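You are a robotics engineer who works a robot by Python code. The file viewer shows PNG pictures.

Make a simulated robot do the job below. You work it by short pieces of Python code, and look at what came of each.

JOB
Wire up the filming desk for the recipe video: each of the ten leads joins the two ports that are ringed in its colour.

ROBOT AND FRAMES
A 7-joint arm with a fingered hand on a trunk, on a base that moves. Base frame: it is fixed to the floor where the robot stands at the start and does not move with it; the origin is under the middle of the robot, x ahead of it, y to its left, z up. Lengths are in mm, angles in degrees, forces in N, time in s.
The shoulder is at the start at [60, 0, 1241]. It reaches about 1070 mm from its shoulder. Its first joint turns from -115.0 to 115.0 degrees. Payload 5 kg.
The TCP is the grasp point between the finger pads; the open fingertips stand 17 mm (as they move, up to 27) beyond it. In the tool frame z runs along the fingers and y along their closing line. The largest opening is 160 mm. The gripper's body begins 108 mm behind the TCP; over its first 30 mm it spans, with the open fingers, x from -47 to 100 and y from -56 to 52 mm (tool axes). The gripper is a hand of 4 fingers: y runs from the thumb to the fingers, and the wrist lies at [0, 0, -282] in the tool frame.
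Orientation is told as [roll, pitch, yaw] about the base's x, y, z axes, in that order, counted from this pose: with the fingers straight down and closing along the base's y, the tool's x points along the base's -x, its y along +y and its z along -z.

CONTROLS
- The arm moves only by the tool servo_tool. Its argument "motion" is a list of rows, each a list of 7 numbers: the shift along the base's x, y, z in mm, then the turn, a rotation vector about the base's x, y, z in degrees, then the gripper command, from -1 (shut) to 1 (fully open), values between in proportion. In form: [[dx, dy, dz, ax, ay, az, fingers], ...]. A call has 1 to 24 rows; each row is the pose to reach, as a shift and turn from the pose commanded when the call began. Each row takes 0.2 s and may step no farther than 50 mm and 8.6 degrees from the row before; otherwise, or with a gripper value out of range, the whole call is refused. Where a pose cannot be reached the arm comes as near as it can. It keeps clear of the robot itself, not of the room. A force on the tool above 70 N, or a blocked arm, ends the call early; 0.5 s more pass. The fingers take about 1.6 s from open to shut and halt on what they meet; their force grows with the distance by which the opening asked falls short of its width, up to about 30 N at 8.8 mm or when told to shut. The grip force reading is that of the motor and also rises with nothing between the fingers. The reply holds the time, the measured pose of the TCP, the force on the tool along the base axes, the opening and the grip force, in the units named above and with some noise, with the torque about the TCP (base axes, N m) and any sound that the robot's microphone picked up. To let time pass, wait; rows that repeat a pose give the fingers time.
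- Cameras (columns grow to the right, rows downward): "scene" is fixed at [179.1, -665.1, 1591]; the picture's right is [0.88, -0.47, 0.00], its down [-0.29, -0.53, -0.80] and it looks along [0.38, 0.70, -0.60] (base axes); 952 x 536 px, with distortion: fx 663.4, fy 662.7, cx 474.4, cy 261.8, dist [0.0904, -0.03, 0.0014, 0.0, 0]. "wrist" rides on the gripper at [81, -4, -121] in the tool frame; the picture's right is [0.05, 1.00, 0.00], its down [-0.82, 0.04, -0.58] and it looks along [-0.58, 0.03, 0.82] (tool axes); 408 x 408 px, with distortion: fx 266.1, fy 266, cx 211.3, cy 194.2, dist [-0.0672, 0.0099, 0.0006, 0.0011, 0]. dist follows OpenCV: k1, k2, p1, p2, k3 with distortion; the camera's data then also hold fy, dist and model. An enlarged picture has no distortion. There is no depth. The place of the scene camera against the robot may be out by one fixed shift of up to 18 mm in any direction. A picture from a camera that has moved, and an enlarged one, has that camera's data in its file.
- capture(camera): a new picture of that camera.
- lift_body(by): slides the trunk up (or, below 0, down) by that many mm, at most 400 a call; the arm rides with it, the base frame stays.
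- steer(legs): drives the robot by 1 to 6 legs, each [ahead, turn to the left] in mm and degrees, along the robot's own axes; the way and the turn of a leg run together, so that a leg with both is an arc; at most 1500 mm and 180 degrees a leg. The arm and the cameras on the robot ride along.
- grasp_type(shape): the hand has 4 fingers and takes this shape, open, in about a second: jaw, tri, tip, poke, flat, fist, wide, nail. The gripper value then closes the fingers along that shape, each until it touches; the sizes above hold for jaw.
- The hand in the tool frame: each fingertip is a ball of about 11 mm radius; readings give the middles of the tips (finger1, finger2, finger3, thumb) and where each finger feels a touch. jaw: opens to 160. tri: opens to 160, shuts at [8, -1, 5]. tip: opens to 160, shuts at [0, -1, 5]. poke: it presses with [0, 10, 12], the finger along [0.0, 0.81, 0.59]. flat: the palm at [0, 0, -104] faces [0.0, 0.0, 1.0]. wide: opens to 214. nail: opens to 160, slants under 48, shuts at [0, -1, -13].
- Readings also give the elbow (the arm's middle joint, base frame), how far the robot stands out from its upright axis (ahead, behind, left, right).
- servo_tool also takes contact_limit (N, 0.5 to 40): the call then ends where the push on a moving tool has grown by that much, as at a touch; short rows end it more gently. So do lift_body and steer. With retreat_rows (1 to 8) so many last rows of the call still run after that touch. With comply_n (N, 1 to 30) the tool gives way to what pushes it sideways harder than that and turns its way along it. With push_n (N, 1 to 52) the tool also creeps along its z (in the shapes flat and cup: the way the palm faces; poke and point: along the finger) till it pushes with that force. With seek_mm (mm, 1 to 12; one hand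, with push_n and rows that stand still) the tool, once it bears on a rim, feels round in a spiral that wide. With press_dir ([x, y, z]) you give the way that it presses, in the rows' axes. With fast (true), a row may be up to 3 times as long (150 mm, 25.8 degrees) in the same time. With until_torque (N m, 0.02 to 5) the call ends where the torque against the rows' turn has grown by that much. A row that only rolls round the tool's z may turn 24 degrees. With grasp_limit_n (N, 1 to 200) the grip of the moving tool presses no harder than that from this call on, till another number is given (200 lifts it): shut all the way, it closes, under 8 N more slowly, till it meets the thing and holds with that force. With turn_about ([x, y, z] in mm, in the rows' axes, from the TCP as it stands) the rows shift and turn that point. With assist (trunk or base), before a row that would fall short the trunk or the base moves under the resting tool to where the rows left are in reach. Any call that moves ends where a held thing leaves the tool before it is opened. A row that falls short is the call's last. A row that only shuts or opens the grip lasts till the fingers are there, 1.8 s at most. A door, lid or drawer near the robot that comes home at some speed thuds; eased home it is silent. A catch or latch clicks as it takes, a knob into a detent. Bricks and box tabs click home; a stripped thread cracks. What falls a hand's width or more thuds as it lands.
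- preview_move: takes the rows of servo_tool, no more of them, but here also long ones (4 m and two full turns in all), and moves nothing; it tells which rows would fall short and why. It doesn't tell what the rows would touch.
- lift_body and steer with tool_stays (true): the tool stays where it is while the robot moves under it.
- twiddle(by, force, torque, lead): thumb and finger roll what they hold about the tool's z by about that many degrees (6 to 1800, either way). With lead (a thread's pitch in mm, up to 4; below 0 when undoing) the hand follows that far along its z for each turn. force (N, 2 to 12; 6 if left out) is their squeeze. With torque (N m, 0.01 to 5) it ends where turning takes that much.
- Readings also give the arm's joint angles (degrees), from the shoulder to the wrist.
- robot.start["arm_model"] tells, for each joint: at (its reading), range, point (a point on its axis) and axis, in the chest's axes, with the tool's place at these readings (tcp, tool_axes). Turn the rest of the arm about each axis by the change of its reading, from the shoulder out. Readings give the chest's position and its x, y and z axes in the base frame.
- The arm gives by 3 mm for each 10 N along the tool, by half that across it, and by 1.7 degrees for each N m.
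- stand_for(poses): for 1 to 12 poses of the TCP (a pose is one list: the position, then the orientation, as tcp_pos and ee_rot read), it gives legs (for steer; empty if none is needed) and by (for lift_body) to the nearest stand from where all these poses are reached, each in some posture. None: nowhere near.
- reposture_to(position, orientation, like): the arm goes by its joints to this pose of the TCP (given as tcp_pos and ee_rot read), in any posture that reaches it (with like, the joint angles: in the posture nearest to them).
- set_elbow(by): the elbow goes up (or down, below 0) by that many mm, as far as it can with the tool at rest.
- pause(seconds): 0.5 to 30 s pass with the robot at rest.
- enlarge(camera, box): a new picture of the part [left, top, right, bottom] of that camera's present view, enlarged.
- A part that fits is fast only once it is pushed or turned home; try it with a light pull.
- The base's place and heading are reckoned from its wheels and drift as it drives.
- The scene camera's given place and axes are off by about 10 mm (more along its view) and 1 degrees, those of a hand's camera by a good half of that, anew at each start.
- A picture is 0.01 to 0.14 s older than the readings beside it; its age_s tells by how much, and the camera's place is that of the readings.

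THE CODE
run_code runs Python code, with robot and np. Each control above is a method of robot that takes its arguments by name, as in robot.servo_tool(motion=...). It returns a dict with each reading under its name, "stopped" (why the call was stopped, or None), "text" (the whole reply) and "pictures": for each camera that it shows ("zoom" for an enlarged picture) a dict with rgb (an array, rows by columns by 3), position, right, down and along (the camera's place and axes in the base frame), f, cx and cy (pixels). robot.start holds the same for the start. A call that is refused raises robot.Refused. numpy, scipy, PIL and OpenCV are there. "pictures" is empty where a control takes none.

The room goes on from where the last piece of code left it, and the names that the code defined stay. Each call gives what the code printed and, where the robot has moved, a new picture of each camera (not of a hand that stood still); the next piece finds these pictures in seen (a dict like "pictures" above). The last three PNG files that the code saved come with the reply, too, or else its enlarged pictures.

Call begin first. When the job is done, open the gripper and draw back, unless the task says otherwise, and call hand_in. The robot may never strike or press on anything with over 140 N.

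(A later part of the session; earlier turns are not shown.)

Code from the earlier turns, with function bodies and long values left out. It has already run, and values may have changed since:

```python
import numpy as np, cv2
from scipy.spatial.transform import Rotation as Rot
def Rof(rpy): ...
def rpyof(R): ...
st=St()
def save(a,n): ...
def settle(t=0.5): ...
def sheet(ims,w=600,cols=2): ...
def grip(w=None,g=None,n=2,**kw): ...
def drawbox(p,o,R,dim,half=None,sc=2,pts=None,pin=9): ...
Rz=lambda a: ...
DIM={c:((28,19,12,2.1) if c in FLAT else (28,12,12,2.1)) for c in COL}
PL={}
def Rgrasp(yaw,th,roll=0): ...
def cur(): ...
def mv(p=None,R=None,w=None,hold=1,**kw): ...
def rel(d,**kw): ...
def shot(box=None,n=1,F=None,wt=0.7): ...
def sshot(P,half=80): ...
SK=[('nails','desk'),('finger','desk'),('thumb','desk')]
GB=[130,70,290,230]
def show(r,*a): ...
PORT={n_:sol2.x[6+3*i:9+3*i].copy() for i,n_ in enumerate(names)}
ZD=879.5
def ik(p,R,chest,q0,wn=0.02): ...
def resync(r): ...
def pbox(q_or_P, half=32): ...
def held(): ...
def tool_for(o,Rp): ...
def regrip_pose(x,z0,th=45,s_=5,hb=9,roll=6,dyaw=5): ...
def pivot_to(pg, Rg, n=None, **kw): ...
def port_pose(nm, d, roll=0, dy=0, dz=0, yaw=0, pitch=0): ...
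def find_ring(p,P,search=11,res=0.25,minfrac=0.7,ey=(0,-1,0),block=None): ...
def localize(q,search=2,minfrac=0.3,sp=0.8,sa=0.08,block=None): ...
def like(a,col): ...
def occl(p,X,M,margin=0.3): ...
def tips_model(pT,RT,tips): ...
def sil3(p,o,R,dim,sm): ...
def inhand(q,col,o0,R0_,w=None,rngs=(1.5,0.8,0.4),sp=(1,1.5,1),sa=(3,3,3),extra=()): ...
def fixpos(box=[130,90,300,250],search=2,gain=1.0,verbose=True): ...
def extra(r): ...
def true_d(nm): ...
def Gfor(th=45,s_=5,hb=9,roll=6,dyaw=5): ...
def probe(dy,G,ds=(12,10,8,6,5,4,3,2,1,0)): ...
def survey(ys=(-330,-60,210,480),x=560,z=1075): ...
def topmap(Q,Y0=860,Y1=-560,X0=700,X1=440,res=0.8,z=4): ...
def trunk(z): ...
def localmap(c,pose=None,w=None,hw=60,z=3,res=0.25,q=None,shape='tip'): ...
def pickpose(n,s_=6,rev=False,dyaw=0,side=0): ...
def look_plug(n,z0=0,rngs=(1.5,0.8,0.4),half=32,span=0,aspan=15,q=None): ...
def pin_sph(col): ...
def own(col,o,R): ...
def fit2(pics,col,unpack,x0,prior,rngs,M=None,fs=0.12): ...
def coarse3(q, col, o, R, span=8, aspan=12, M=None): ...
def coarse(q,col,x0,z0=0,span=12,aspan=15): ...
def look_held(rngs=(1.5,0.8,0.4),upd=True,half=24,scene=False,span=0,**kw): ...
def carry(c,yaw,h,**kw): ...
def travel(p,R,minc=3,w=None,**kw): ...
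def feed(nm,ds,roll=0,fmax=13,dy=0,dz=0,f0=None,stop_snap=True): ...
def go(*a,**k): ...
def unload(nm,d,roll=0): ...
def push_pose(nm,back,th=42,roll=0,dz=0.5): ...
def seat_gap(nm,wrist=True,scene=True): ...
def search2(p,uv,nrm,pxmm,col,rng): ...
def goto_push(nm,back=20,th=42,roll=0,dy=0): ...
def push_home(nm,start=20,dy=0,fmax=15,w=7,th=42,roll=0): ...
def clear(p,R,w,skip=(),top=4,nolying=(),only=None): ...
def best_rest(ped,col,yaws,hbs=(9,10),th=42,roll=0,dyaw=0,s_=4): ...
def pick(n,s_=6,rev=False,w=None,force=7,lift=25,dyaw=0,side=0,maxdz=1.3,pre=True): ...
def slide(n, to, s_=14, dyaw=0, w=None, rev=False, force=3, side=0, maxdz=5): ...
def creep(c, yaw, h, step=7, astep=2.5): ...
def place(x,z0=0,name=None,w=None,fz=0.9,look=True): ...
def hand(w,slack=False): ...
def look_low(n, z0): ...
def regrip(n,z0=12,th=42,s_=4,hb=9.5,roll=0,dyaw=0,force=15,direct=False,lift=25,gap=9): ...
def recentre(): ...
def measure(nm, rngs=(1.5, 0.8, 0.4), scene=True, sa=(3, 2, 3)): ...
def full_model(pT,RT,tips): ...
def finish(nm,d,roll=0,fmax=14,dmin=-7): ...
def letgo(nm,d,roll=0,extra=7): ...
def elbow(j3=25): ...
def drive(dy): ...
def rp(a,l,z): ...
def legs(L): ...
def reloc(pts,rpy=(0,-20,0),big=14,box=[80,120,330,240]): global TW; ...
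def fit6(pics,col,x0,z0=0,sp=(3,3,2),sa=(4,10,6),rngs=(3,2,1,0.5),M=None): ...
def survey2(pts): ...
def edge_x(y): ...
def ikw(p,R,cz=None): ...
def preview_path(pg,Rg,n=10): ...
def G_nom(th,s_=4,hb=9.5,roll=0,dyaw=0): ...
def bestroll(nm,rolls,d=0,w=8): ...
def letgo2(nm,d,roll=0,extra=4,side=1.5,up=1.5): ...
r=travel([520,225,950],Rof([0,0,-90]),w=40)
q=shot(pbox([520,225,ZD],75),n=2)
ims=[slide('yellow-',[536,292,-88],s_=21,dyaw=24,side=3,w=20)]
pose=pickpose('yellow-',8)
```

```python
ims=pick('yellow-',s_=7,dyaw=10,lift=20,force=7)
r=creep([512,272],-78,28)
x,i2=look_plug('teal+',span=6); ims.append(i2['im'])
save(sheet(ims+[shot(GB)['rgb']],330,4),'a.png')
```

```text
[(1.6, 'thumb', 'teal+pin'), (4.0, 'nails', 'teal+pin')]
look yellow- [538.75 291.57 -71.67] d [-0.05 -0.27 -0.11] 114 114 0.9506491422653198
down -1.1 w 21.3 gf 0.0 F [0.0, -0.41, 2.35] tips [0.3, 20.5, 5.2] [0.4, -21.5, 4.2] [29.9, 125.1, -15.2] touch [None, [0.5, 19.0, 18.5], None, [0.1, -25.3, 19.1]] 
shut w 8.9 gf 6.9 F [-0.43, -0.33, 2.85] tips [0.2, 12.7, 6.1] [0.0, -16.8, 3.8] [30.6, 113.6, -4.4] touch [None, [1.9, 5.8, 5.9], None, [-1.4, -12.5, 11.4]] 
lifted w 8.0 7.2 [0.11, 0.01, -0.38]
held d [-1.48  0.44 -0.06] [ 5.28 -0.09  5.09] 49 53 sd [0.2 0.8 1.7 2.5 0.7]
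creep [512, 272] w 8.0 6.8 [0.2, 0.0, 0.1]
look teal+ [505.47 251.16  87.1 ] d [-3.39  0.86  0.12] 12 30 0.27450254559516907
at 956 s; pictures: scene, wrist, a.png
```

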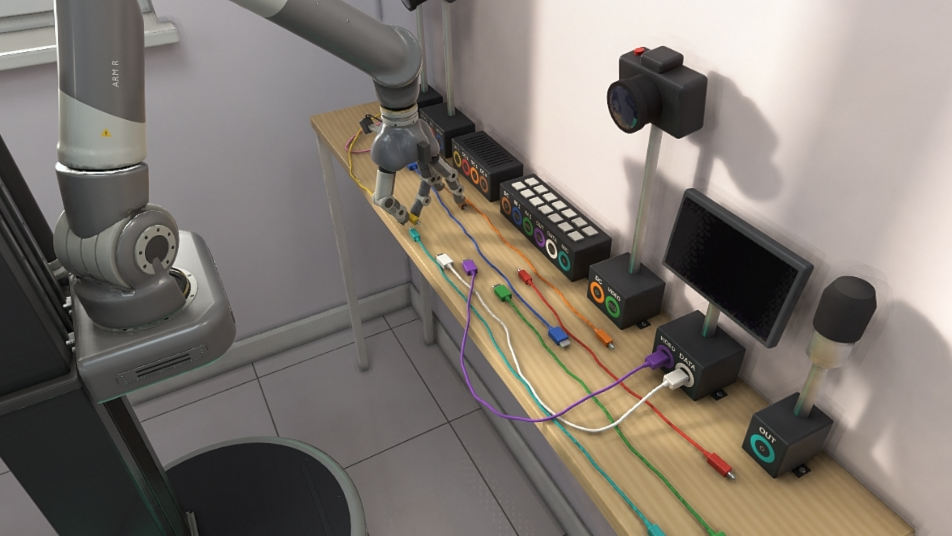

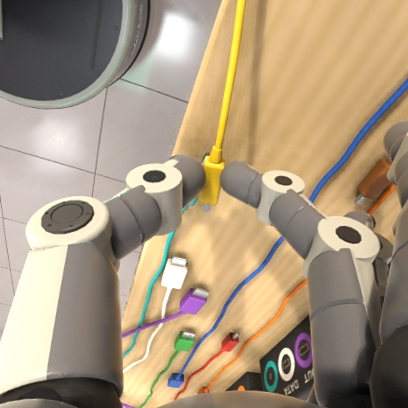

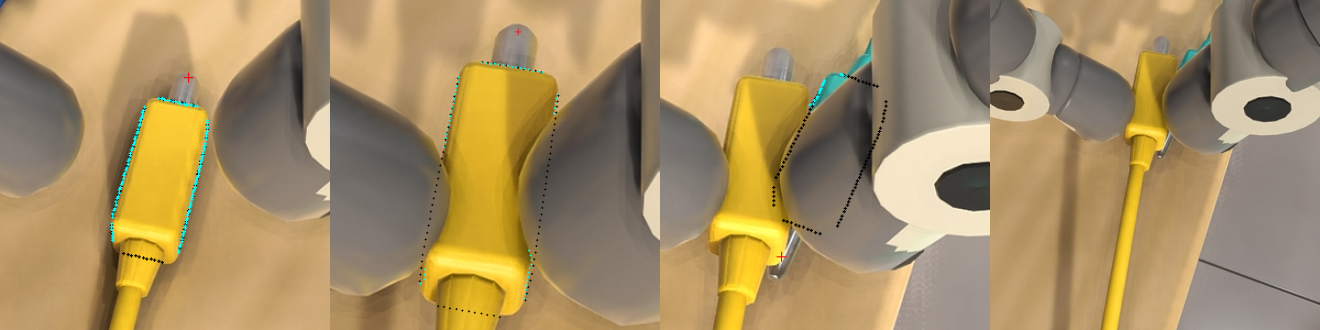

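```python
PL['teal+']=np.array([505.5,250.5,87.])
r=creep([512,222],-84,29)
x,i2=look_plug('teal+',span=3,aspan=8); ims=[i2['im']]
if i2['inl']>0.5*i2['tot']:
    PL['teal+']=x
    o_=best_rest('teal+','yellow',[-80],hbs=(9.5,10)); print([(round(t[0],1),t[2],t[3],t[4],t[6][1:]) for t in o_[:3]])
    r=creep(x[:2]+[0,1],-80,27)
    ims+=place([x[0],x[1]+0.5,-80],12)
save(sheet(ims,330,4),'a.png')
```

```text
creep [512, 222] w 8.0 7.2 [0.0, 0.0, 0.2]
look teal+ [503.8  250.93  93.18] d [-1.7   0.43  6.18] 27 108 0.8526608943939209
at 958 s; pictures: scene, wrist, a.png
```

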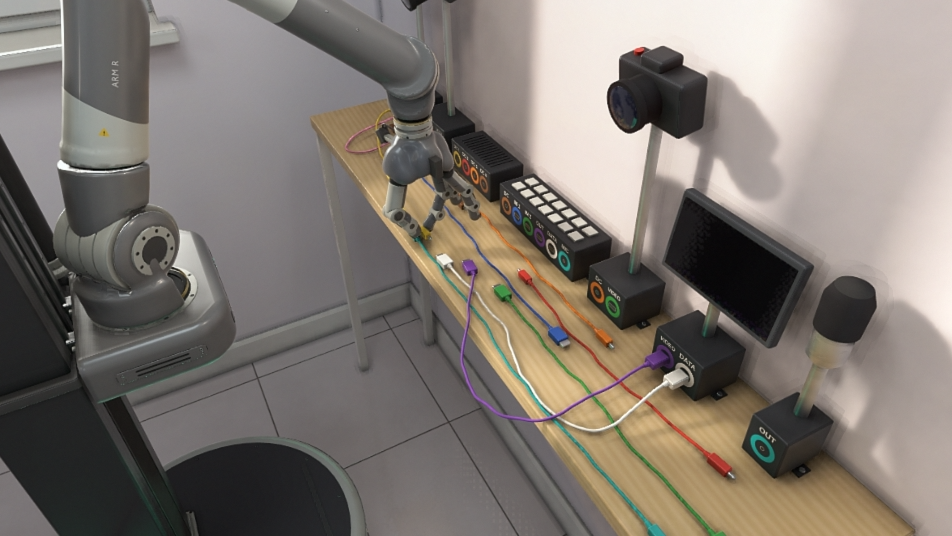

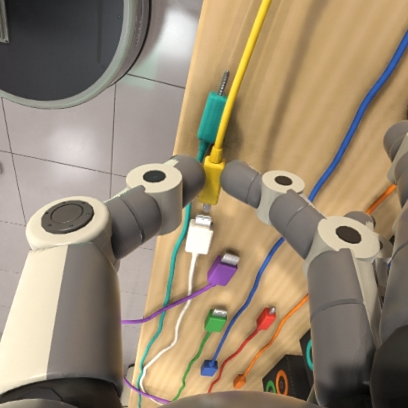

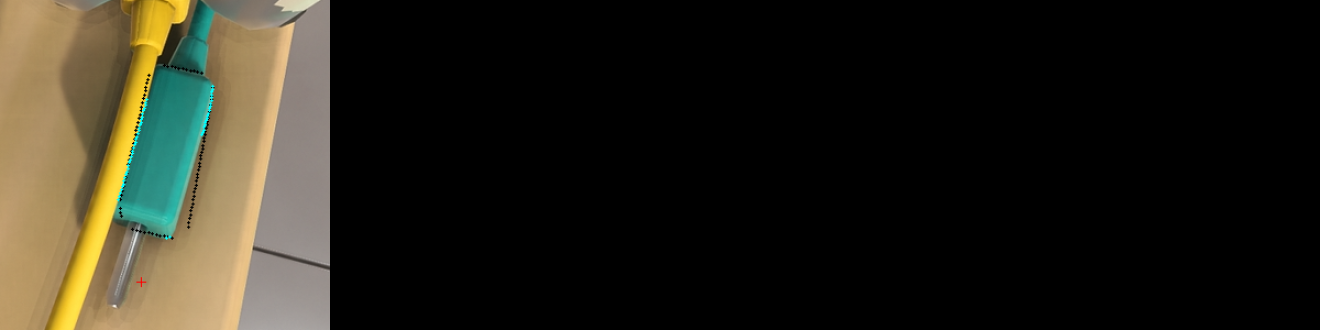

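```python
r=creep([522,222],-88,29)
q=shot(pbox([505,250,ZD+6],30))
best=None
for ro in (-20,0,20):
    x0=[505,250.5,87]
    def un(e):
        R=Rz(x0[2]+e[5])@Rot.from_euler('xy',[e[3]+ro,e[4]],degrees=True).as_matrix(); return np.array([x0[0],x0[1],ZD+6+abs(ro)/14])+e[:3]+R@[14,0,0],R,DIM['teal']
    e,info=fit2([q],'teal',un,np.zeros(6),lambda e:0.3*e/np.r_[3,3,.5,10,2,6],(3,2,1,0.5),None); print(ro,e,info['inl'],info['tot'])
    if best is None or info['inl']>best[0]: best=(info['inl'],drawbox(q,*un(e),sc=450,pts=info['D'][0][2],pin=14))
save(sheet([q['rgb'],best[1]],450,2),'a.png')
```

```text
creep [522, 222] w 7.9 7.0 [0.1, -0.2, -0.7]
-20 [ 0.79 -0.51 -0.03 17.28  0.08  0.59] 101 107
0 [0.64 0.24 0.42 0.29 0.16 0.55] 101 104
20 [  0.54   0.5   -0.03 -17.74   0.14   0.51] 102 107
at 958 s; pictures: scene, wrist, a.png
```

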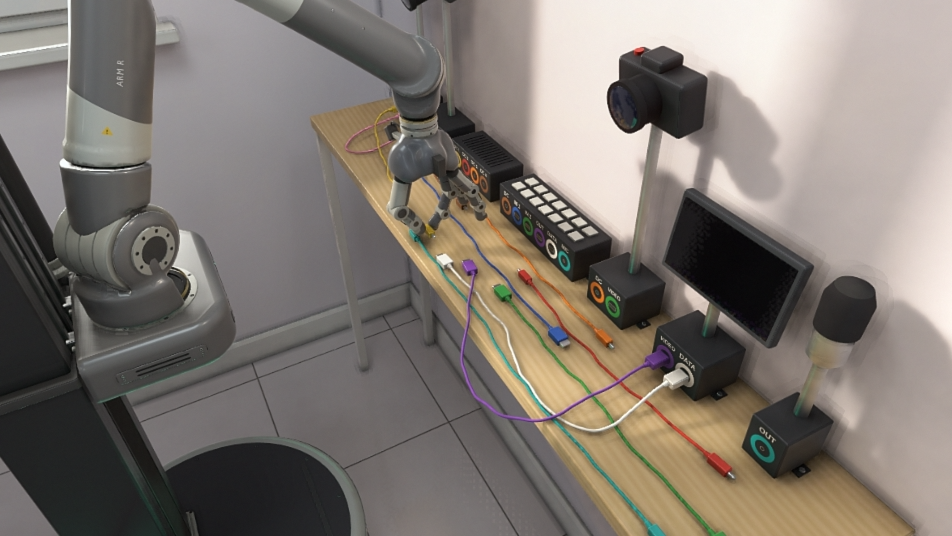

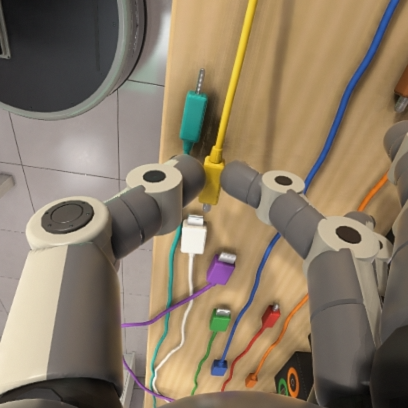

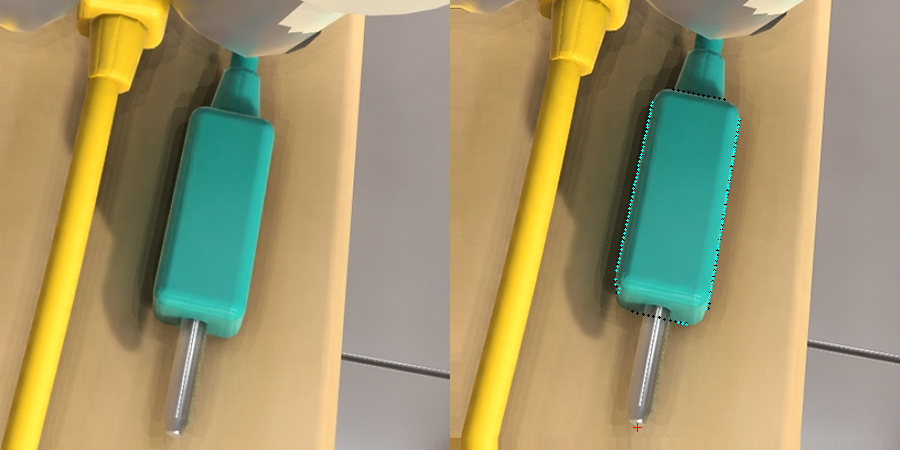

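```python
PL['teal+']=np.array([505.6,250.7,87.5])
r=creep([505.6,251],-86,27)
ims=place([505.6,251,-86],12)
save(sheet(ims,330,4),'a.png')
pg,Rg=regrip_pose(PL['yellow-'],12,42,4,9.5,0,0); print(clear(pg,Rg,21,SK,nolying=['yellow-']),clear(pg,Rg,8,SK,nolying=['yellow-']),[ikw(pg,Rg,cz) for cz in (960,1040)])
```

```text
creep [505.6, 251] w 8.5 6.8 [0.1, -0.7, 0.4]
held d [ 0.27  0.21 -0.15] [-1.09 -0.21 -0.51] 45 53 sd [0.1 0.8 1.6 2.5 0.5]
set down at 0.8 [-0.02, 0.2, 0.93]
look yellow- [505.53 249.96 -86.67] d [-0.07 -1.04 -0.67] 109 110 0.943207859992981
[(-0.7, 'idleR', 'brown-'), (6.7, 'idleR', 'brown-boot'), (8.1, 'finger', 'teal+'), (8.6, 'thumb', 'teal+')] [(-0.7, 'idleR', 'brown-'), (3.1, 'finger', 'teal+'), (3.5, 'thumb', 'teal+'), (6.7, 'idleR', 'brown-boot')] [(array([-66.,  20., -46., 113., -51.,  80.,  10.]), np.float64(0.0)), (array([-65.,  29., -46., 117., -42.,  67.,  17.]), np.float64(0.0))]
at 966 s; pictures: scene, wrist, a.png
```

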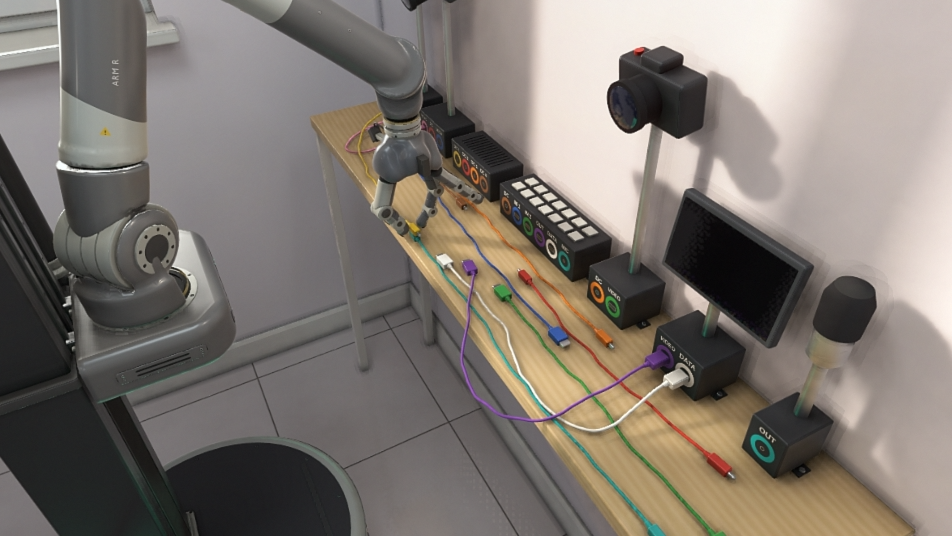

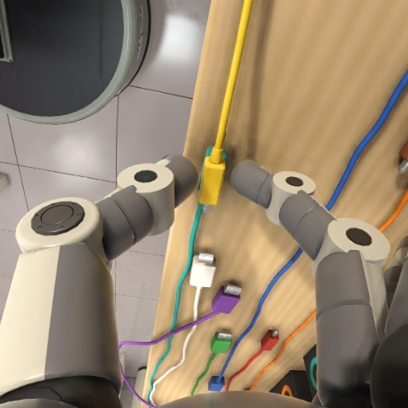

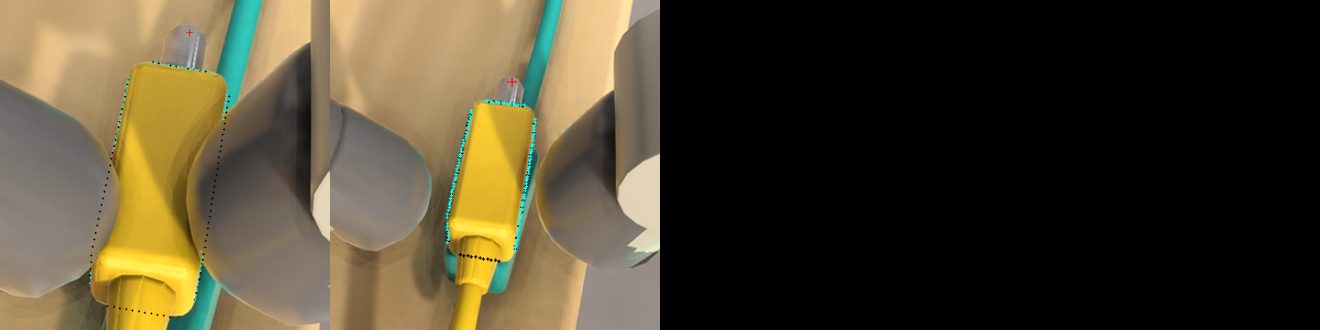

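```python
ims=regrip('yellow-',12,th=42,s_=4,hb=9.4,roll=4,dyaw=0,force=14,direct=True,lift=35)
print(st.last['grip_width'],st.last['finger_force'],st.last['joint angles'])
r=carry([530,330],-45,62,step=15,astep=4); print(r['joint angles'])
trunk(940)
r=carry([590,410],0,60,step=15,astep=4); print(r['joint angles'],r['grip_width'],r['finger_force'])
nm='P_yellow'; ro=bestroll(nm,(0,5,8,11,14))
save(sheet(ims+[shot(GB)['rgb']],330,4),'a.png')
```

```text
[(2.8, 'idleRs', 'desk'), (5.4, 'idleRs', 'brown-'), (7.7, 'thumb', 'teal+')]
low yellow- [-0.05 -0.22 -0.28  1.98 -0.21 -0.02] 49 71
at plug [0.06, -0.42, 0.03] None [-74.7, 31.9, -56.0, 120.2, -36.1, 59.1, 17.5]
low yellow- [0.02 0.68 0.24 1.12 0.15 0.04] 54 72
shut w 6.2 gf 14.4 F [-0.5, 0.8, 3.62] tips [-0.8, 13.5, 6.5] [-0.4, -16.3, 3.8] [29.8, 107.6, -2.1] touch [[35.3, 114.2, 4.2], [-0.1, 4.6, 5.7], None, [-0.5, -6.1, 4.4]] 
held d [ 0.03 -0.08  0.19] [ 1.31 -0.36 -2.07] 19 26 sd [0.3 0.4 2.  0.6 1.1]
6.2 14.0 [-77.5, 27.8, -59.0, 119.1, -39.8, 64.5, 14.8]
[-94.2, 13.5, -63.3, 131.1, -59.2, 44.9, 15.0]
[-87.4, -11.0, -57.4, 127.1, -63.3, 33.8, -27.8] 5.2 13.5
0 [(-7.2, 'idleFs', 'A'), (2.6, 'idleRs', 'orange+')]
5 [(-5.1, 'idleFs', 'A'), (9.5, 'nails', 'P')]
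8 [(-1.2, 'idleFs', 'A'), (9.5, 'nails', 'P')]
11 [(3.1, 'idleFs', 'A'), (9.5, 'nails', 'P')]
14 [(7.5, 'idleFs', 'A'), (9.5, 'nails', 'P')]
at 986 s; pictures: scene, wrist, a.png
```

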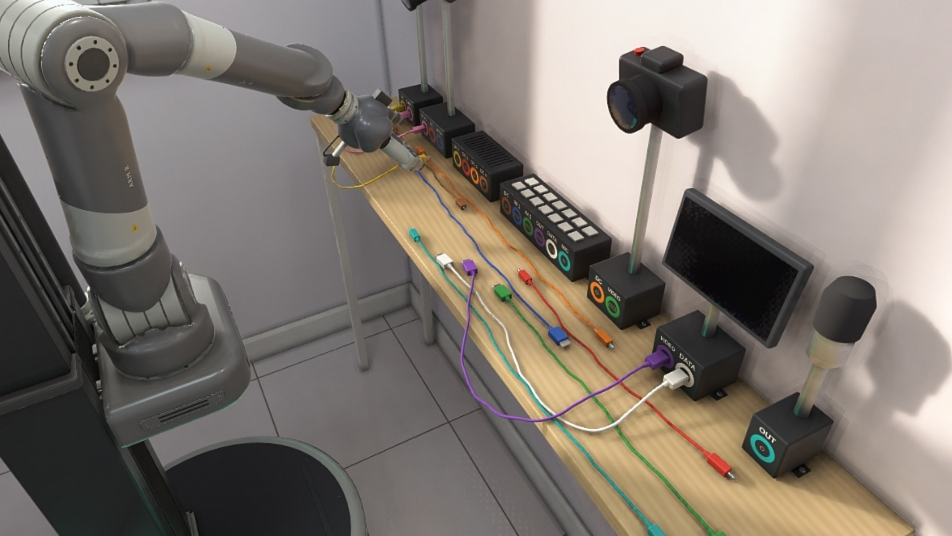

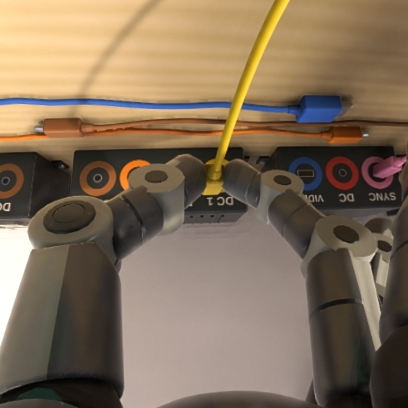

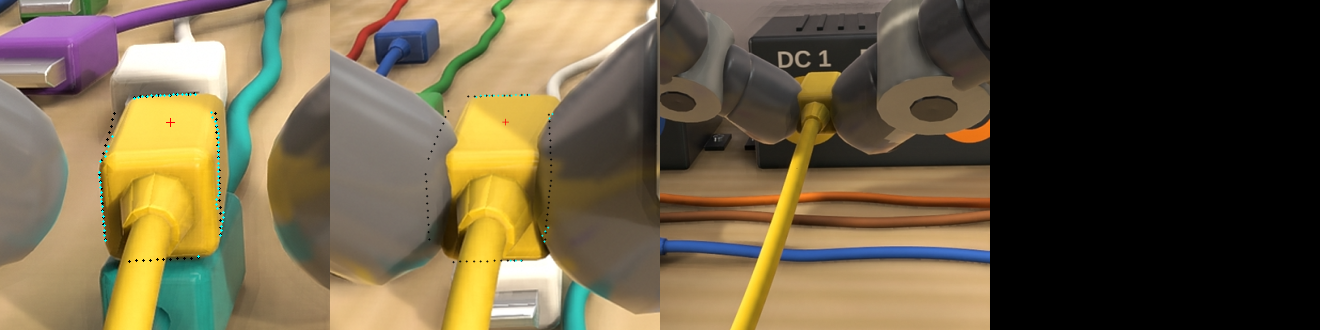

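```python
ro=12; recentre()
r=travel(*tool_for(*port_pose(nm,28,ro,dz=22)),step=10); ims=measure(nm,rngs=(2,1,0.5))
r=travel(*tool_for(*port_pose(nm,14,ro)),step=6); ims+=measure(nm)
r=mv(*tool_for(*port_pose(nm,12,ro)),hold=2)
d=feed(nm,[10,8.5,7,5.5,4],ro,fmax=5)
ims.append(sshot(PORT[nm],25)['rgb'])
save(sheet(ims,330,5),'a.png')
```

```text
recentre -1.3
fix [-0.43 -0.17  0.89] [ 0.09 -0.09  0.05] [('A_blue', np.float64(0.42))]
scene [-0.45 -0.15  0.11] 6
measure [ 0.08  0.32 -0.14  0.23 -0.22 -2.31] [(25, 26), (50, 52)] 71 sd [0.1 0.4 0.2 1.5 0.5 1.2]
fix [-0.23  0.36 -0.88] [-0.07  0.    0.01] [('P_yellow', np.float64(0.38))]
scene [-0.3  -0.29  0.08] 5
measure [-0.45 -0.47  0.13 -0.7   0.01  0.02] [(27, 28), (46, 46)] 67 sd [0.1 0.3 0.2 1.5 0.5 0.8]
10 [-0.1 -0.2 -0.2] w 5.2 gf 14.2 idle False False [106.9, -1.7]
8.5 [-0.5  0.2 -0.2] w 5.3 gf 13.9 idle False False [106.9, -1.7]
7 [-1.   0.2  0. ] w 5.8 gf 14.3 idle False False [106.9, -1.7]
5.5 [-2.9  0.5  0. ] w 5.8 gf 13.9 idle False False [106.9, -1.7]
4 [-3.7  0.3  0.2] w 5.7 gf 14.2 idle False False [106.9, -1.7]
at 995 s; pictures: scene, wrist, a.png
```

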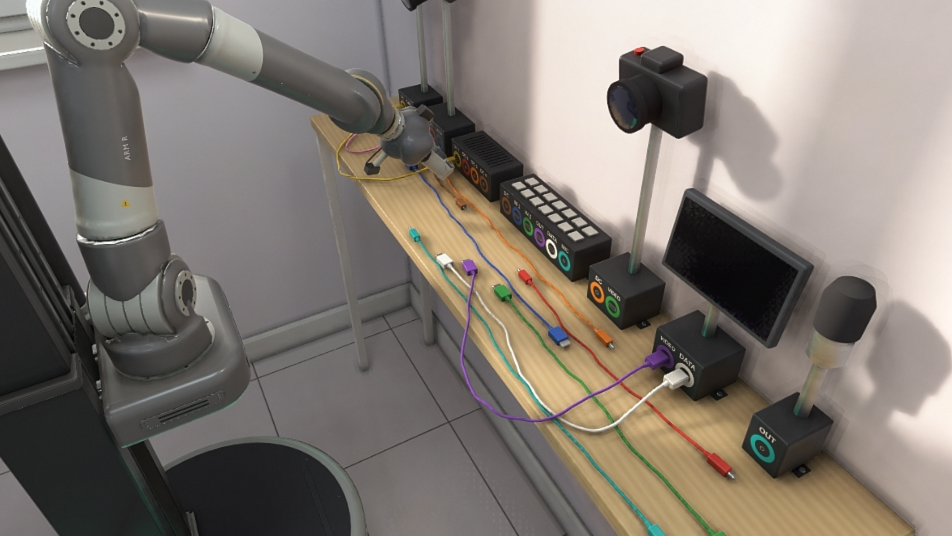

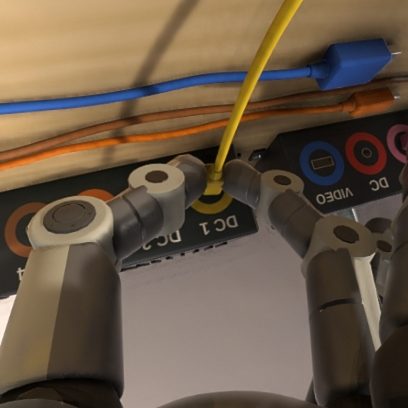

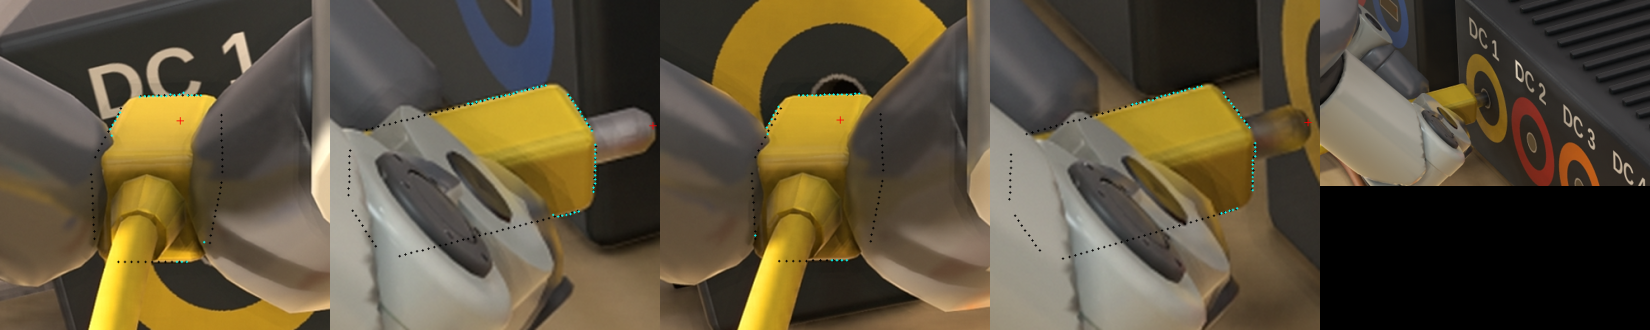

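```python
def home(nm,d,ro,tight=False,fmax=13.5,dmin=-9,others=()):
    d=finish(nm,d,ro,fmax=fmax,dmin=dmin)
    z=sshot(PORT[nm],20)
    if st.heard:
        if tight: letgo2(nm,d,ro,side=tight)
        else: letgo(nm,d,ro)
        r=rel([-15,0,22],step=8); r=grip(40); st.w=40
        x,ims=seat_gap(nm)
        for o_ in others: ims+=seat_gap(o_)[1]
        save(sheet(ims,330,4),'a.png'); return None
    save(sheet([z['rgb'],shot(GB)['rgb']],600,2),'a.png'); return d
d=home(nm,4,ro)
```

```text
HEARD snap
finish 3:-5/0/1 2:-6/0/0 1:-8/0/1 0:-9/-0/1 -1:-10/-1/1 -2:-9/-0/1 -3:-8/-0/0 -4:-8/-0/0 -5:-10/-1/-1 -6:-10/-2/-0 -7:-13/-2/-0 w 6.2 14.0 snap
unloaded at -0.6 [0.95, -0.99, 0.07]
open [0.05, -0.02, -0.14] None
gap P_yellow [-0.    0.13  0.07 11.38 -0.23 -0.51] 192 192
at 1013 s; pictures: scene, wrist, a.png
```

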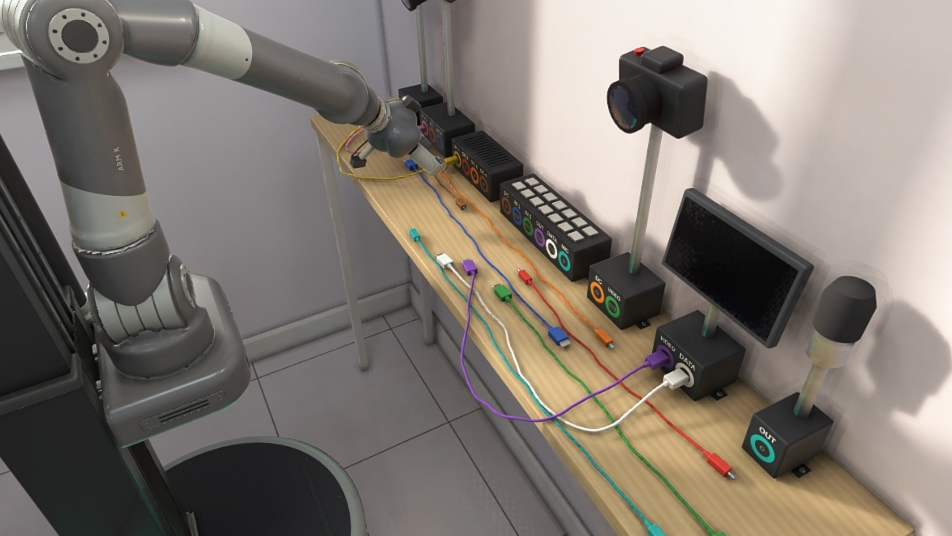

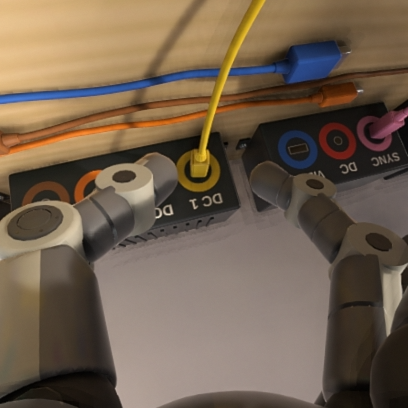

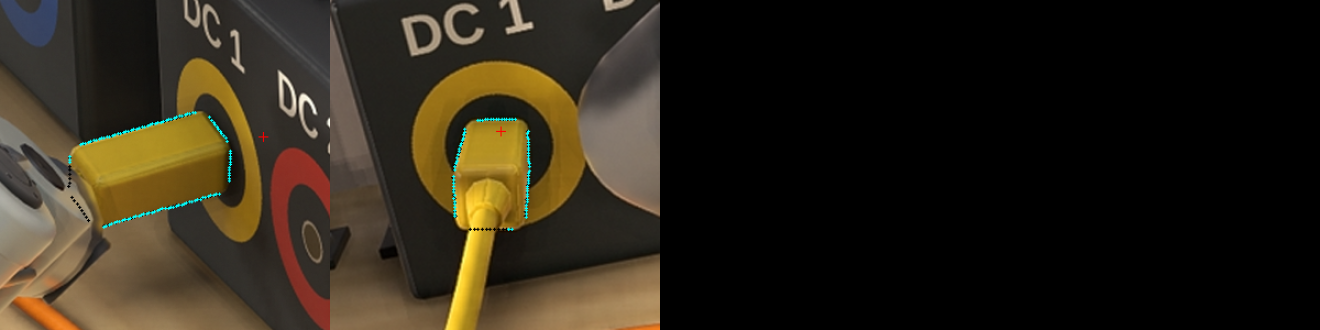

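```python
def contact_info(th,hn,W_=12,w=0):
    R=Rgrasp(0,th,-2.3); H_=hand(w); N=H_['nails']; low=((N[:,:3]@R.T)[:,2]-N[:,3]).min(); z=hn-low; out=[]
    for k,m in (('fnail',N[:8]),('tnail',N[8:]),('finger',H_['finger']),('thumb',H_['thumb'])):
        X=m[:,:3]@R.T+[0,0,z]; dz=np.maximum(X[:,2]-9.9,0); rr=m[:,3]+2.1; ok=dz<rr
        if ok.any():
            dx=np.where(ok,np.sqrt(np.maximum(rr**2-dz**2,0))+W_/2-2.1-X[:,0],-99); i=dx.argmax(); out.append((k,round(dx[i],1),int(np.degrees(np.arcsin(dz[i]/rr[i])))))
    return round(z,1),out
for th in (10,20,30):
    for hn in (2,5,7,8,9): print(th,hn,contact_info(th,hn))
r=travel([570,400,1010],Rof([0,-25,0]),w=40); r=travel([430,330,1180],Rof([0,0,0]),w=30,guard=False); trunk(1040)
def repost(like=(10,15,25,110,-30,70,-100.)):
    p,R=cur(); chest=np.array(st.last['chest position'])
    q_,e_=ik(st.p,st.R,chest,np.array(like,float))
    r=robot.reposture_to(position=[float(a) for a in st.p],orientation=[float(a) for a in rpyof(st.R)],like=[float(a) for a in q_]); resync(r); print('reposture',r['stopped'],r['joint angles'])
print(st.last['joint angles']); repost()
save(shot()['rgb'],'a.png')
```

```text
10 2 (np.float64(21.9), [('fnail', np.float64(9.9), 0), ('tnail', np.float64(10.8), 0), ('finger', np.float64(13.0), 32), ('thumb', np.float64(14.1), 36)])
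10 5 (np.float64(24.9), [('fnail', np.float64(9.9), 5), ('tnail', np.float64(10.8), 0), ('finger', np.float64(10.3), 51), ('thumb', np.float64(11.1), 54)])
10 7 (np.float64(26.9), [('fnail', np.float64(9.3), 0), ('tnail', np.float64(10.8), 0), ('finger', np.float64(6.4), 72), ('thumb', np.float64(7.0), 73)])
10 8 (np.float64(27.9), [('fnail', np.float64(9.3), 1), ('tnail', np.float64(10.8), 0)])
10 9 (np.float64(28.9), [('fnail', np.float64(9.2), 17), ('tnail', np.float64(10.8), 8)])
20 2 (np.float64(22.2), [('fnail', np.float64(7.3), 0), ('tnail', np.float64(7.6), 0), ('finger', np.float64(11.6), 35), ('thumb', np.float64(13.0), 38)])
20 5 (np.float64(25.2), [('fnail', np.float64(7.3), 7), ('tnail', np.float64(7.6), 0), ('finger', np.float64(8.5), 56), ('thumb', np.float64(9.7), 57)])
20 7 (np.float64(27.2), [('fnail', np.float64(6.3), 43), ('tnail', np.float64(7.6), 0), ('thumb', np.float64(3.7), 84)])
20 8 (np.float64(28.2), [('fnail', np.float64(6.2), 5), ('tnail', np.float64(7.6), 0)])
20 9 (np.float64(29.2), [('fnail', np.float64(5.9), 22), ('tnail', np.float64(7.5), 8)])
30 2 (np.float64(21.9), [('fnail', np.float64(4.7), 0), ('tnail', np.float64(4.3), 0), ('finger', np.float64(10.6), 36), ('thumb', np.float64(12.3), 38)])
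30 5 (np.float64(24.9), [('fnail', np.float64(4.7), 6), ('tnail', np.float64(4.3), 0), ('finger', np.float64(7.3), 58), ('thumb', np.float64(8.9), 58)])
30 7 (np.float64(26.9), [('fnail', np.float64(3.8), 43), ('tnail', np.float64(4.3), 0), ('thumb', np.float64(2.3), 87)])
30 8 (np.float64(27.9), [('fnail', np.float64(3.0), 9), ('tnail', np.float64(4.3), 0)])
30 9 (np.float64(28.9), [('fnail', np.float64(2.7), 26), ('tnail', np.float64(4.3), 8)])
[-77.3, -15.4, -50.7, 99.3, -47.7, 110.2, -97.7]
reposture None [14.6, -9.7, 24.3, 99.6, -30.4, 107.9, -114.6]
at 1025 s; pictures: scene, wrist, a.png
```

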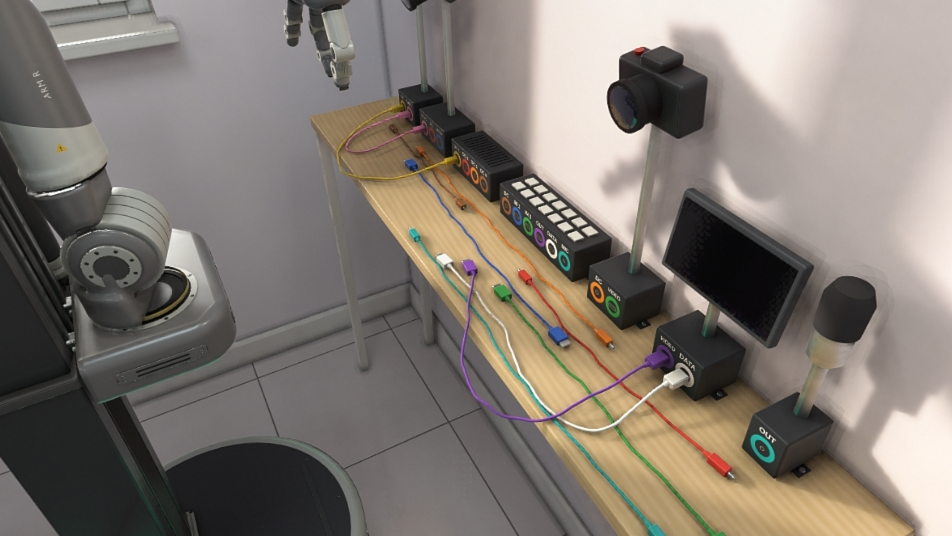

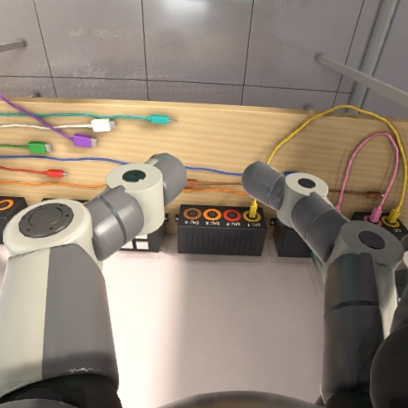

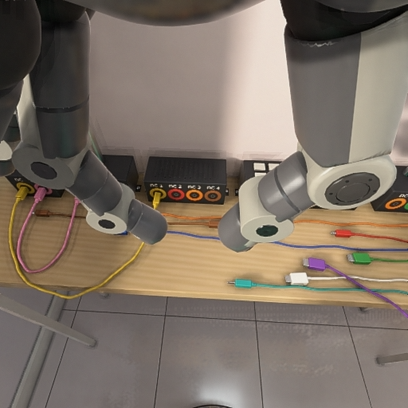

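```python
def rake_pose(c,yaw,th=15,hn=7.0,w=2):
    R=Rgrasp(yaw,th,-2.3); N=hand(w)['nails']; X=N[:,:3]@R.T; z=hn-(X[:,2]-N[:,3]).min()
    Xl=X@Rz(yaw); back=(Xl[:,0]-N[:,3]).min(); mid=(Xl[:5,1].mean()+Xl[8:,1].mean())/2
    return np.array([c[0],c[1],ZD+z])-Rz(yaw)@[back,mid,0],R
def rake(n,path,yaw=10,th=15,hn=7.0,gap=4,along=0,w=2,look=True):
    # nails go down `gap` behind the plug's far side, then through the points of path (place of the plug's middle, tool yaw)
    x=PL[n]; W_=DIM[n[:-1]][1]; st.n=n; st.slack=False
    p,R=rake_pose([x[0]+W_/2+gap+14*abs(np.sin(np.radians((x[2]-yaw)%180-90))),x[1]+along],yaw,th,hn,w); print(clear(p,R,w,nolying=[n],top=3))
    r=travel(p+[0,0,25],R,w=w); r=mv(p+[0,0,6],R,step=6); r=mv(p,R,step=3,hold=2); show(r,'rake down')
    if np.linalg.norm(r['mean force'])>2: raise RuntimeError('touch')
    ims=[]
    for (cx,cy,yw) in path:
        p,R=rake_pose([cx+W_/2,cy+along],yw,th,hn,w); r=mv(p,R,step=4,astep=2,hold=2); print('rake',cx,cy,r['mean force'],r.get('touch')); ims.append(shot(GB)['rgb'])
        if np.linalg.norm(r['mean force'])>4: break
    r=rel([3,0,0],step=2); r=rel([2,0,25],step=8); PL[n]=np.array([path[-1][0],path[-1][1],x[2]+path[-1][2]])
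    return ims
r=travel([610,300,975],Rgrasp(10,15,-2.3),w=30); print(r['joint angles'])
fixpos()
PL['brown-'],i_=look_plug('brown-',span=6); ims=[i_['im']]
x=PL['brown-']
ims+=rake('brown-',[(x[0]-20,x[1],10),(x[0]-45,x[1],10)])
q=shot(pbox([580,300,ZD],70)); ims.append(localmap([580,300],q=q,hw=60,res=0.3))
save(sheet(ims,400,4),'a.png')
```

```text
[14.1, 12.6, 22.3, 108.4, -19.8, 52.8, -102.9]
fix [-0.08 -0.64  0.29] [-0.02  0.31  0.1 ] [('P_orange', np.float64(0.49)), ('P_brown', np.float64(1.0))]
look brown- [623.79 299.72 -90.33] d [-0.75 -0.54  0.08] 103 110 0.9545900225639343
[(5.4, 'idleF', 'plug_P_yellow'), (7.0, 'nails', 'desk'), (7.4, 'idleF', 'boot_P_yellow')]
rake down w 0.0 gf 13.6 F [-0.93, 0.07, 4.36] tips [0.2, 8.6, 5.8] [-0.7, -10.5, 3.5] [29.6, 94.4, 3.8] touch [None, None, [-30.6, 107.4, 8.4], None] 
Traceback (most recent call last):
  File "code127", line 21, in <module>
    ims+=rake('brown-',[(x[0]-20,x[1],10),(x[0]-45,x[1],10)])
         ~~~~^^^^^^^^^^^^^^^^^^^^^^^^^^^^^^^^^^^^^^^^^^^^^^^^
  File "code127", line 10, in rake
    if np.linalg.norm(r['mean force'])>2: raise RuntimeError('touch')
                                          ^^^^^^^^^^^^^^^^^^^^^^^^^^^
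RuntimeError: touch
at 1031 s; pictures: scene, wrist, 1531_zoom.png, 1532_zoom.png
```

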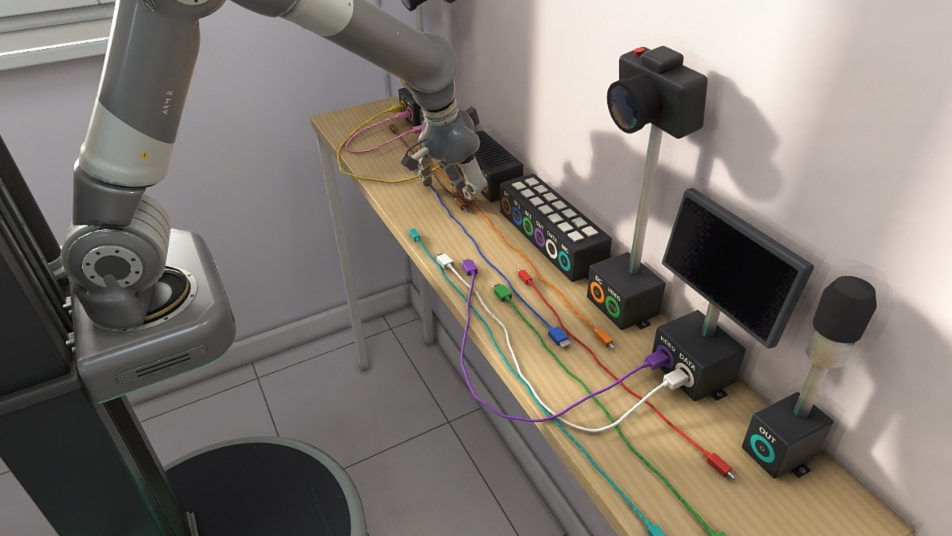

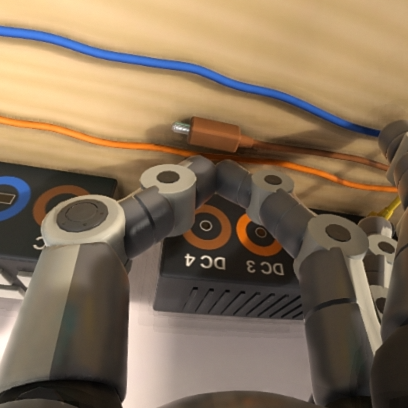

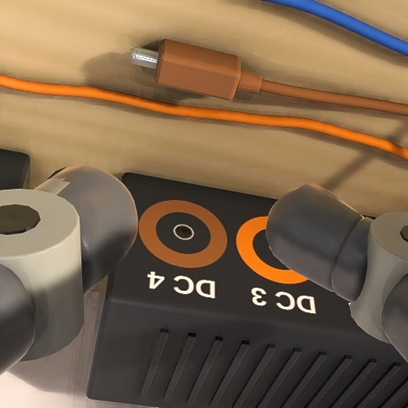

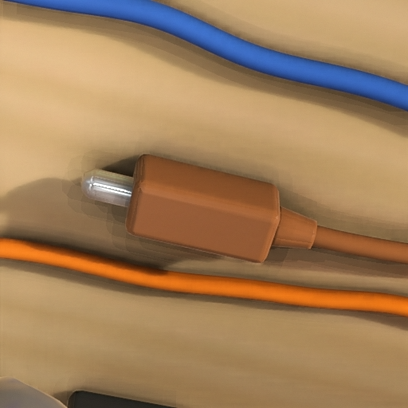

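```python
r=rel([0,0,14],step=5)
r=grip(14); r=settle(0.5); show(r)
for w in (8,5,3.5):
    r=grip(14); r=grip(w); r=settle(0.5); show(r,w)
save(shot(GB)['rgb'],'a.png')
```

```text
w 13.3 gf 0.0 F [-0.19, -0.02, 0.05] tips [0.5, 17.6, 5.6] [-0.1, -20.1, 3.5] [30.4, 125.6, -15.5] touch None 
8 w 7.9 gf 0.0 F [0.11, -0.25, 0.4] tips [0.2, 13.9, 5.5] [-0.3, -16.6, 4.1] [30.4, 125.6, -15.5] touch None 
5 w 5.9 gf 0.0 F [-0.24, 0.2, 0.21] tips [-0.7, 13.5, 5.8] [0.1, -16.0, 4.1] [29.6, 123.5, -13.5] touch None 
3.5 w 3.2 gf 0.2 F [0.01, -0.11, -0.06] tips [0.1, 11.8, 7.1] [0.6, -15.3, 3.9] [30.0, 124.2, -15.0] touch None
at 1042 s; pictures: scene, wrist, a.png
```

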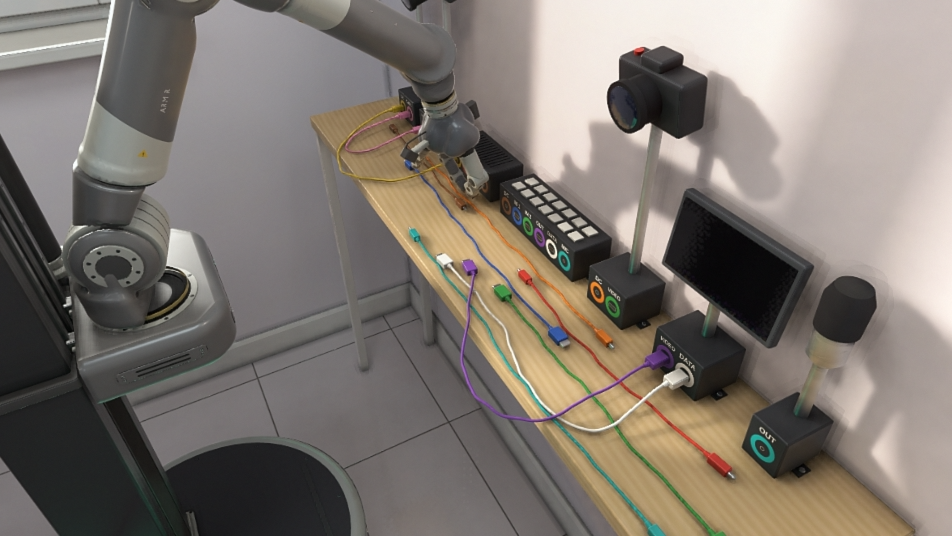

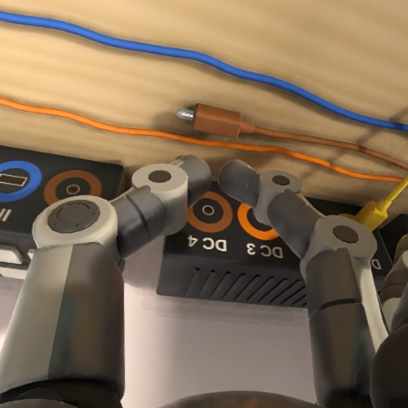

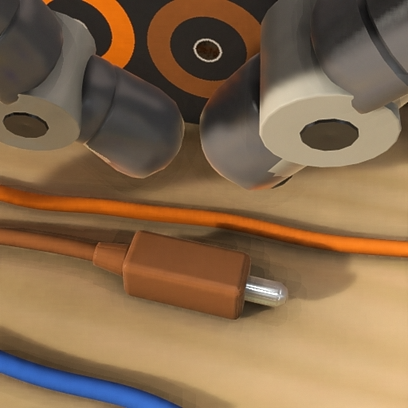

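```python
x=PL['brown-']
ims=rake('brown-',[(x[0]-15,x[1],8),(x[0]-45,x[1],8)],yaw=8,hn=6.3,along=-4.5,w=3.5)
q=shot(pbox([580,300,ZD],70)); ims.append(localmap([580,300],q=q,hw=60,res=0.3))
save(sheet(ims,400,4),'a.png')
```

```text
[(2.9, 'idleF', 'plug_P_yellow'), (5.6, 'idleF', 'boot_P_yellow'), (6.3, 'nails', 'desk')]
rake down w 2.9 gf 0.1 F [-0.21, -0.4, 0.1] tips [0.1, 11.8, 7.1] [0.6, -15.3, 3.9] [30.0, 124.2, -15.0] touch None 
rake 608.7939745538825 299.722259942247 [0.03, 0.19, 0.06] None
rake 578.7939745538825 299.722259942247 [0.57, 0.26, 0.6] [None, [8.3, 14.0, 12.0], None, None]
at 1050 s; pictures: scene, wrist, a.png
```

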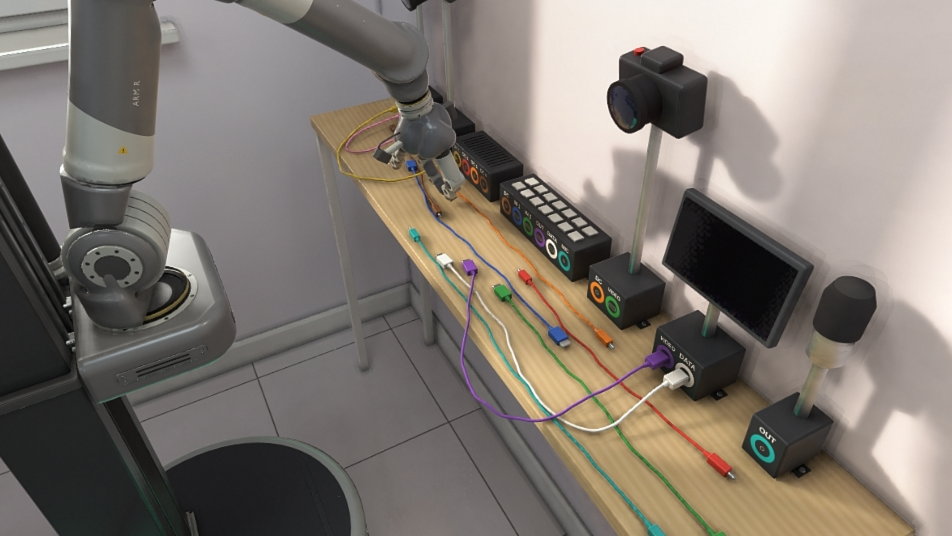

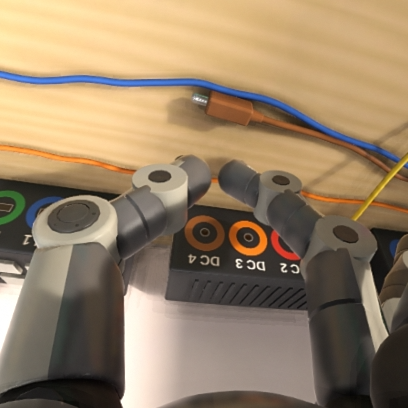

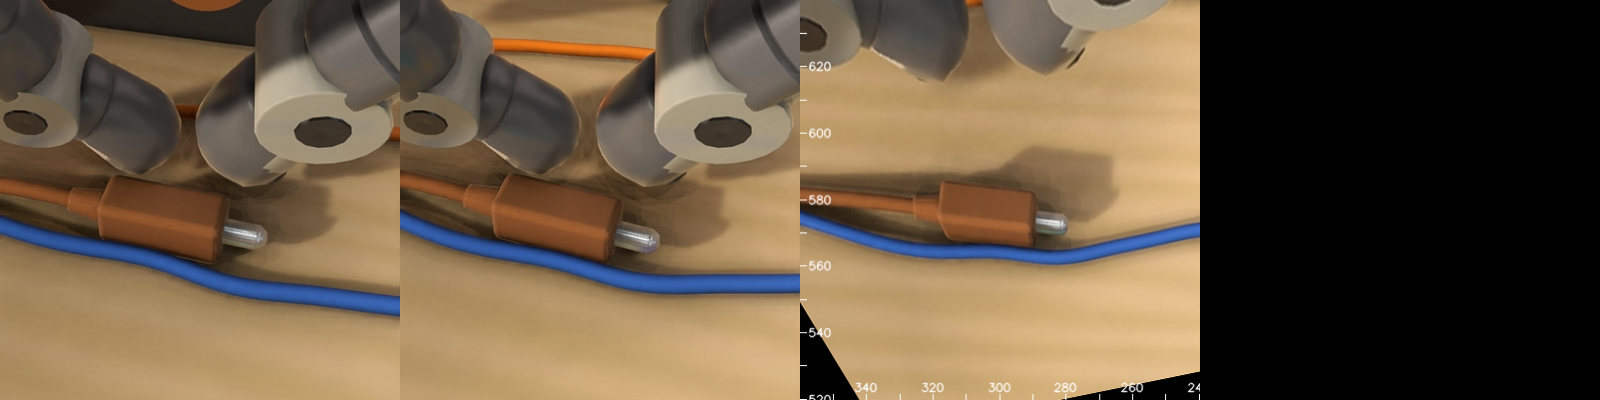

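```python
PL['brown-']=np.array([574,303.5,-95.]); PL['brown-'],i_=look_plug('brown-',span=4,q=q)
x=PL['brown-']
ims=rake('brown-',[(x[0]-15,x[1],8),(536,x[1],8)],yaw=8,hn=6.3,along=-4.5,w=3.5)
q=shot(pbox([535,300,ZD],70)); PL['brown-']=np.array([532,305,-97.]); PL['brown-'],i_=look_plug('brown-',span=6,q=q)
pose=pickpose('brown-',8); print(clear(*pose,20,SK,nolying=['brown-'],top=3))
ims.append(localmap([535,300],pose,(20,12),q=q,hw=60,res=0.3))
save(sheet(ims[1:]+[i_['im']],400,4),'a.png')
```

```text
look brown- [572.53 302.51 -96.38] d [-1.47 -0.99 -1.38] 70 108 0.9477460384368896
[(6.3, 'nails', 'desk'), (11.0, 'thumb', 'desk'), (11.1, 'finger', 'desk')]
rake down w 3.0 gf 0.1 F [0.23, -0.12, 0.31] tips [0.3, 12.2, 6.1] [0.6, -15.3, 3.9] [30.0, 124.2, -15.0] touch None 
rake 557.5319731766849 302.51240137355074 [0.2, -0.71, 0.08] [None, [8.0, 13.9, 11.6], None, None]
rake 536 302.51240137355074 [-0.36, -0.14, -0.45] None
look brown- [ 532.81  302.93 -102.21] d [ 0.81 -2.07 -5.21] 75 109 0.9449008107185364
[(3.1, 'idleR', 'P'), (20.0, 'idleF', 'S'), (24.0, 'idleF', 'desk')]
at 1058 s; pictures: scene, wrist, a.png
```

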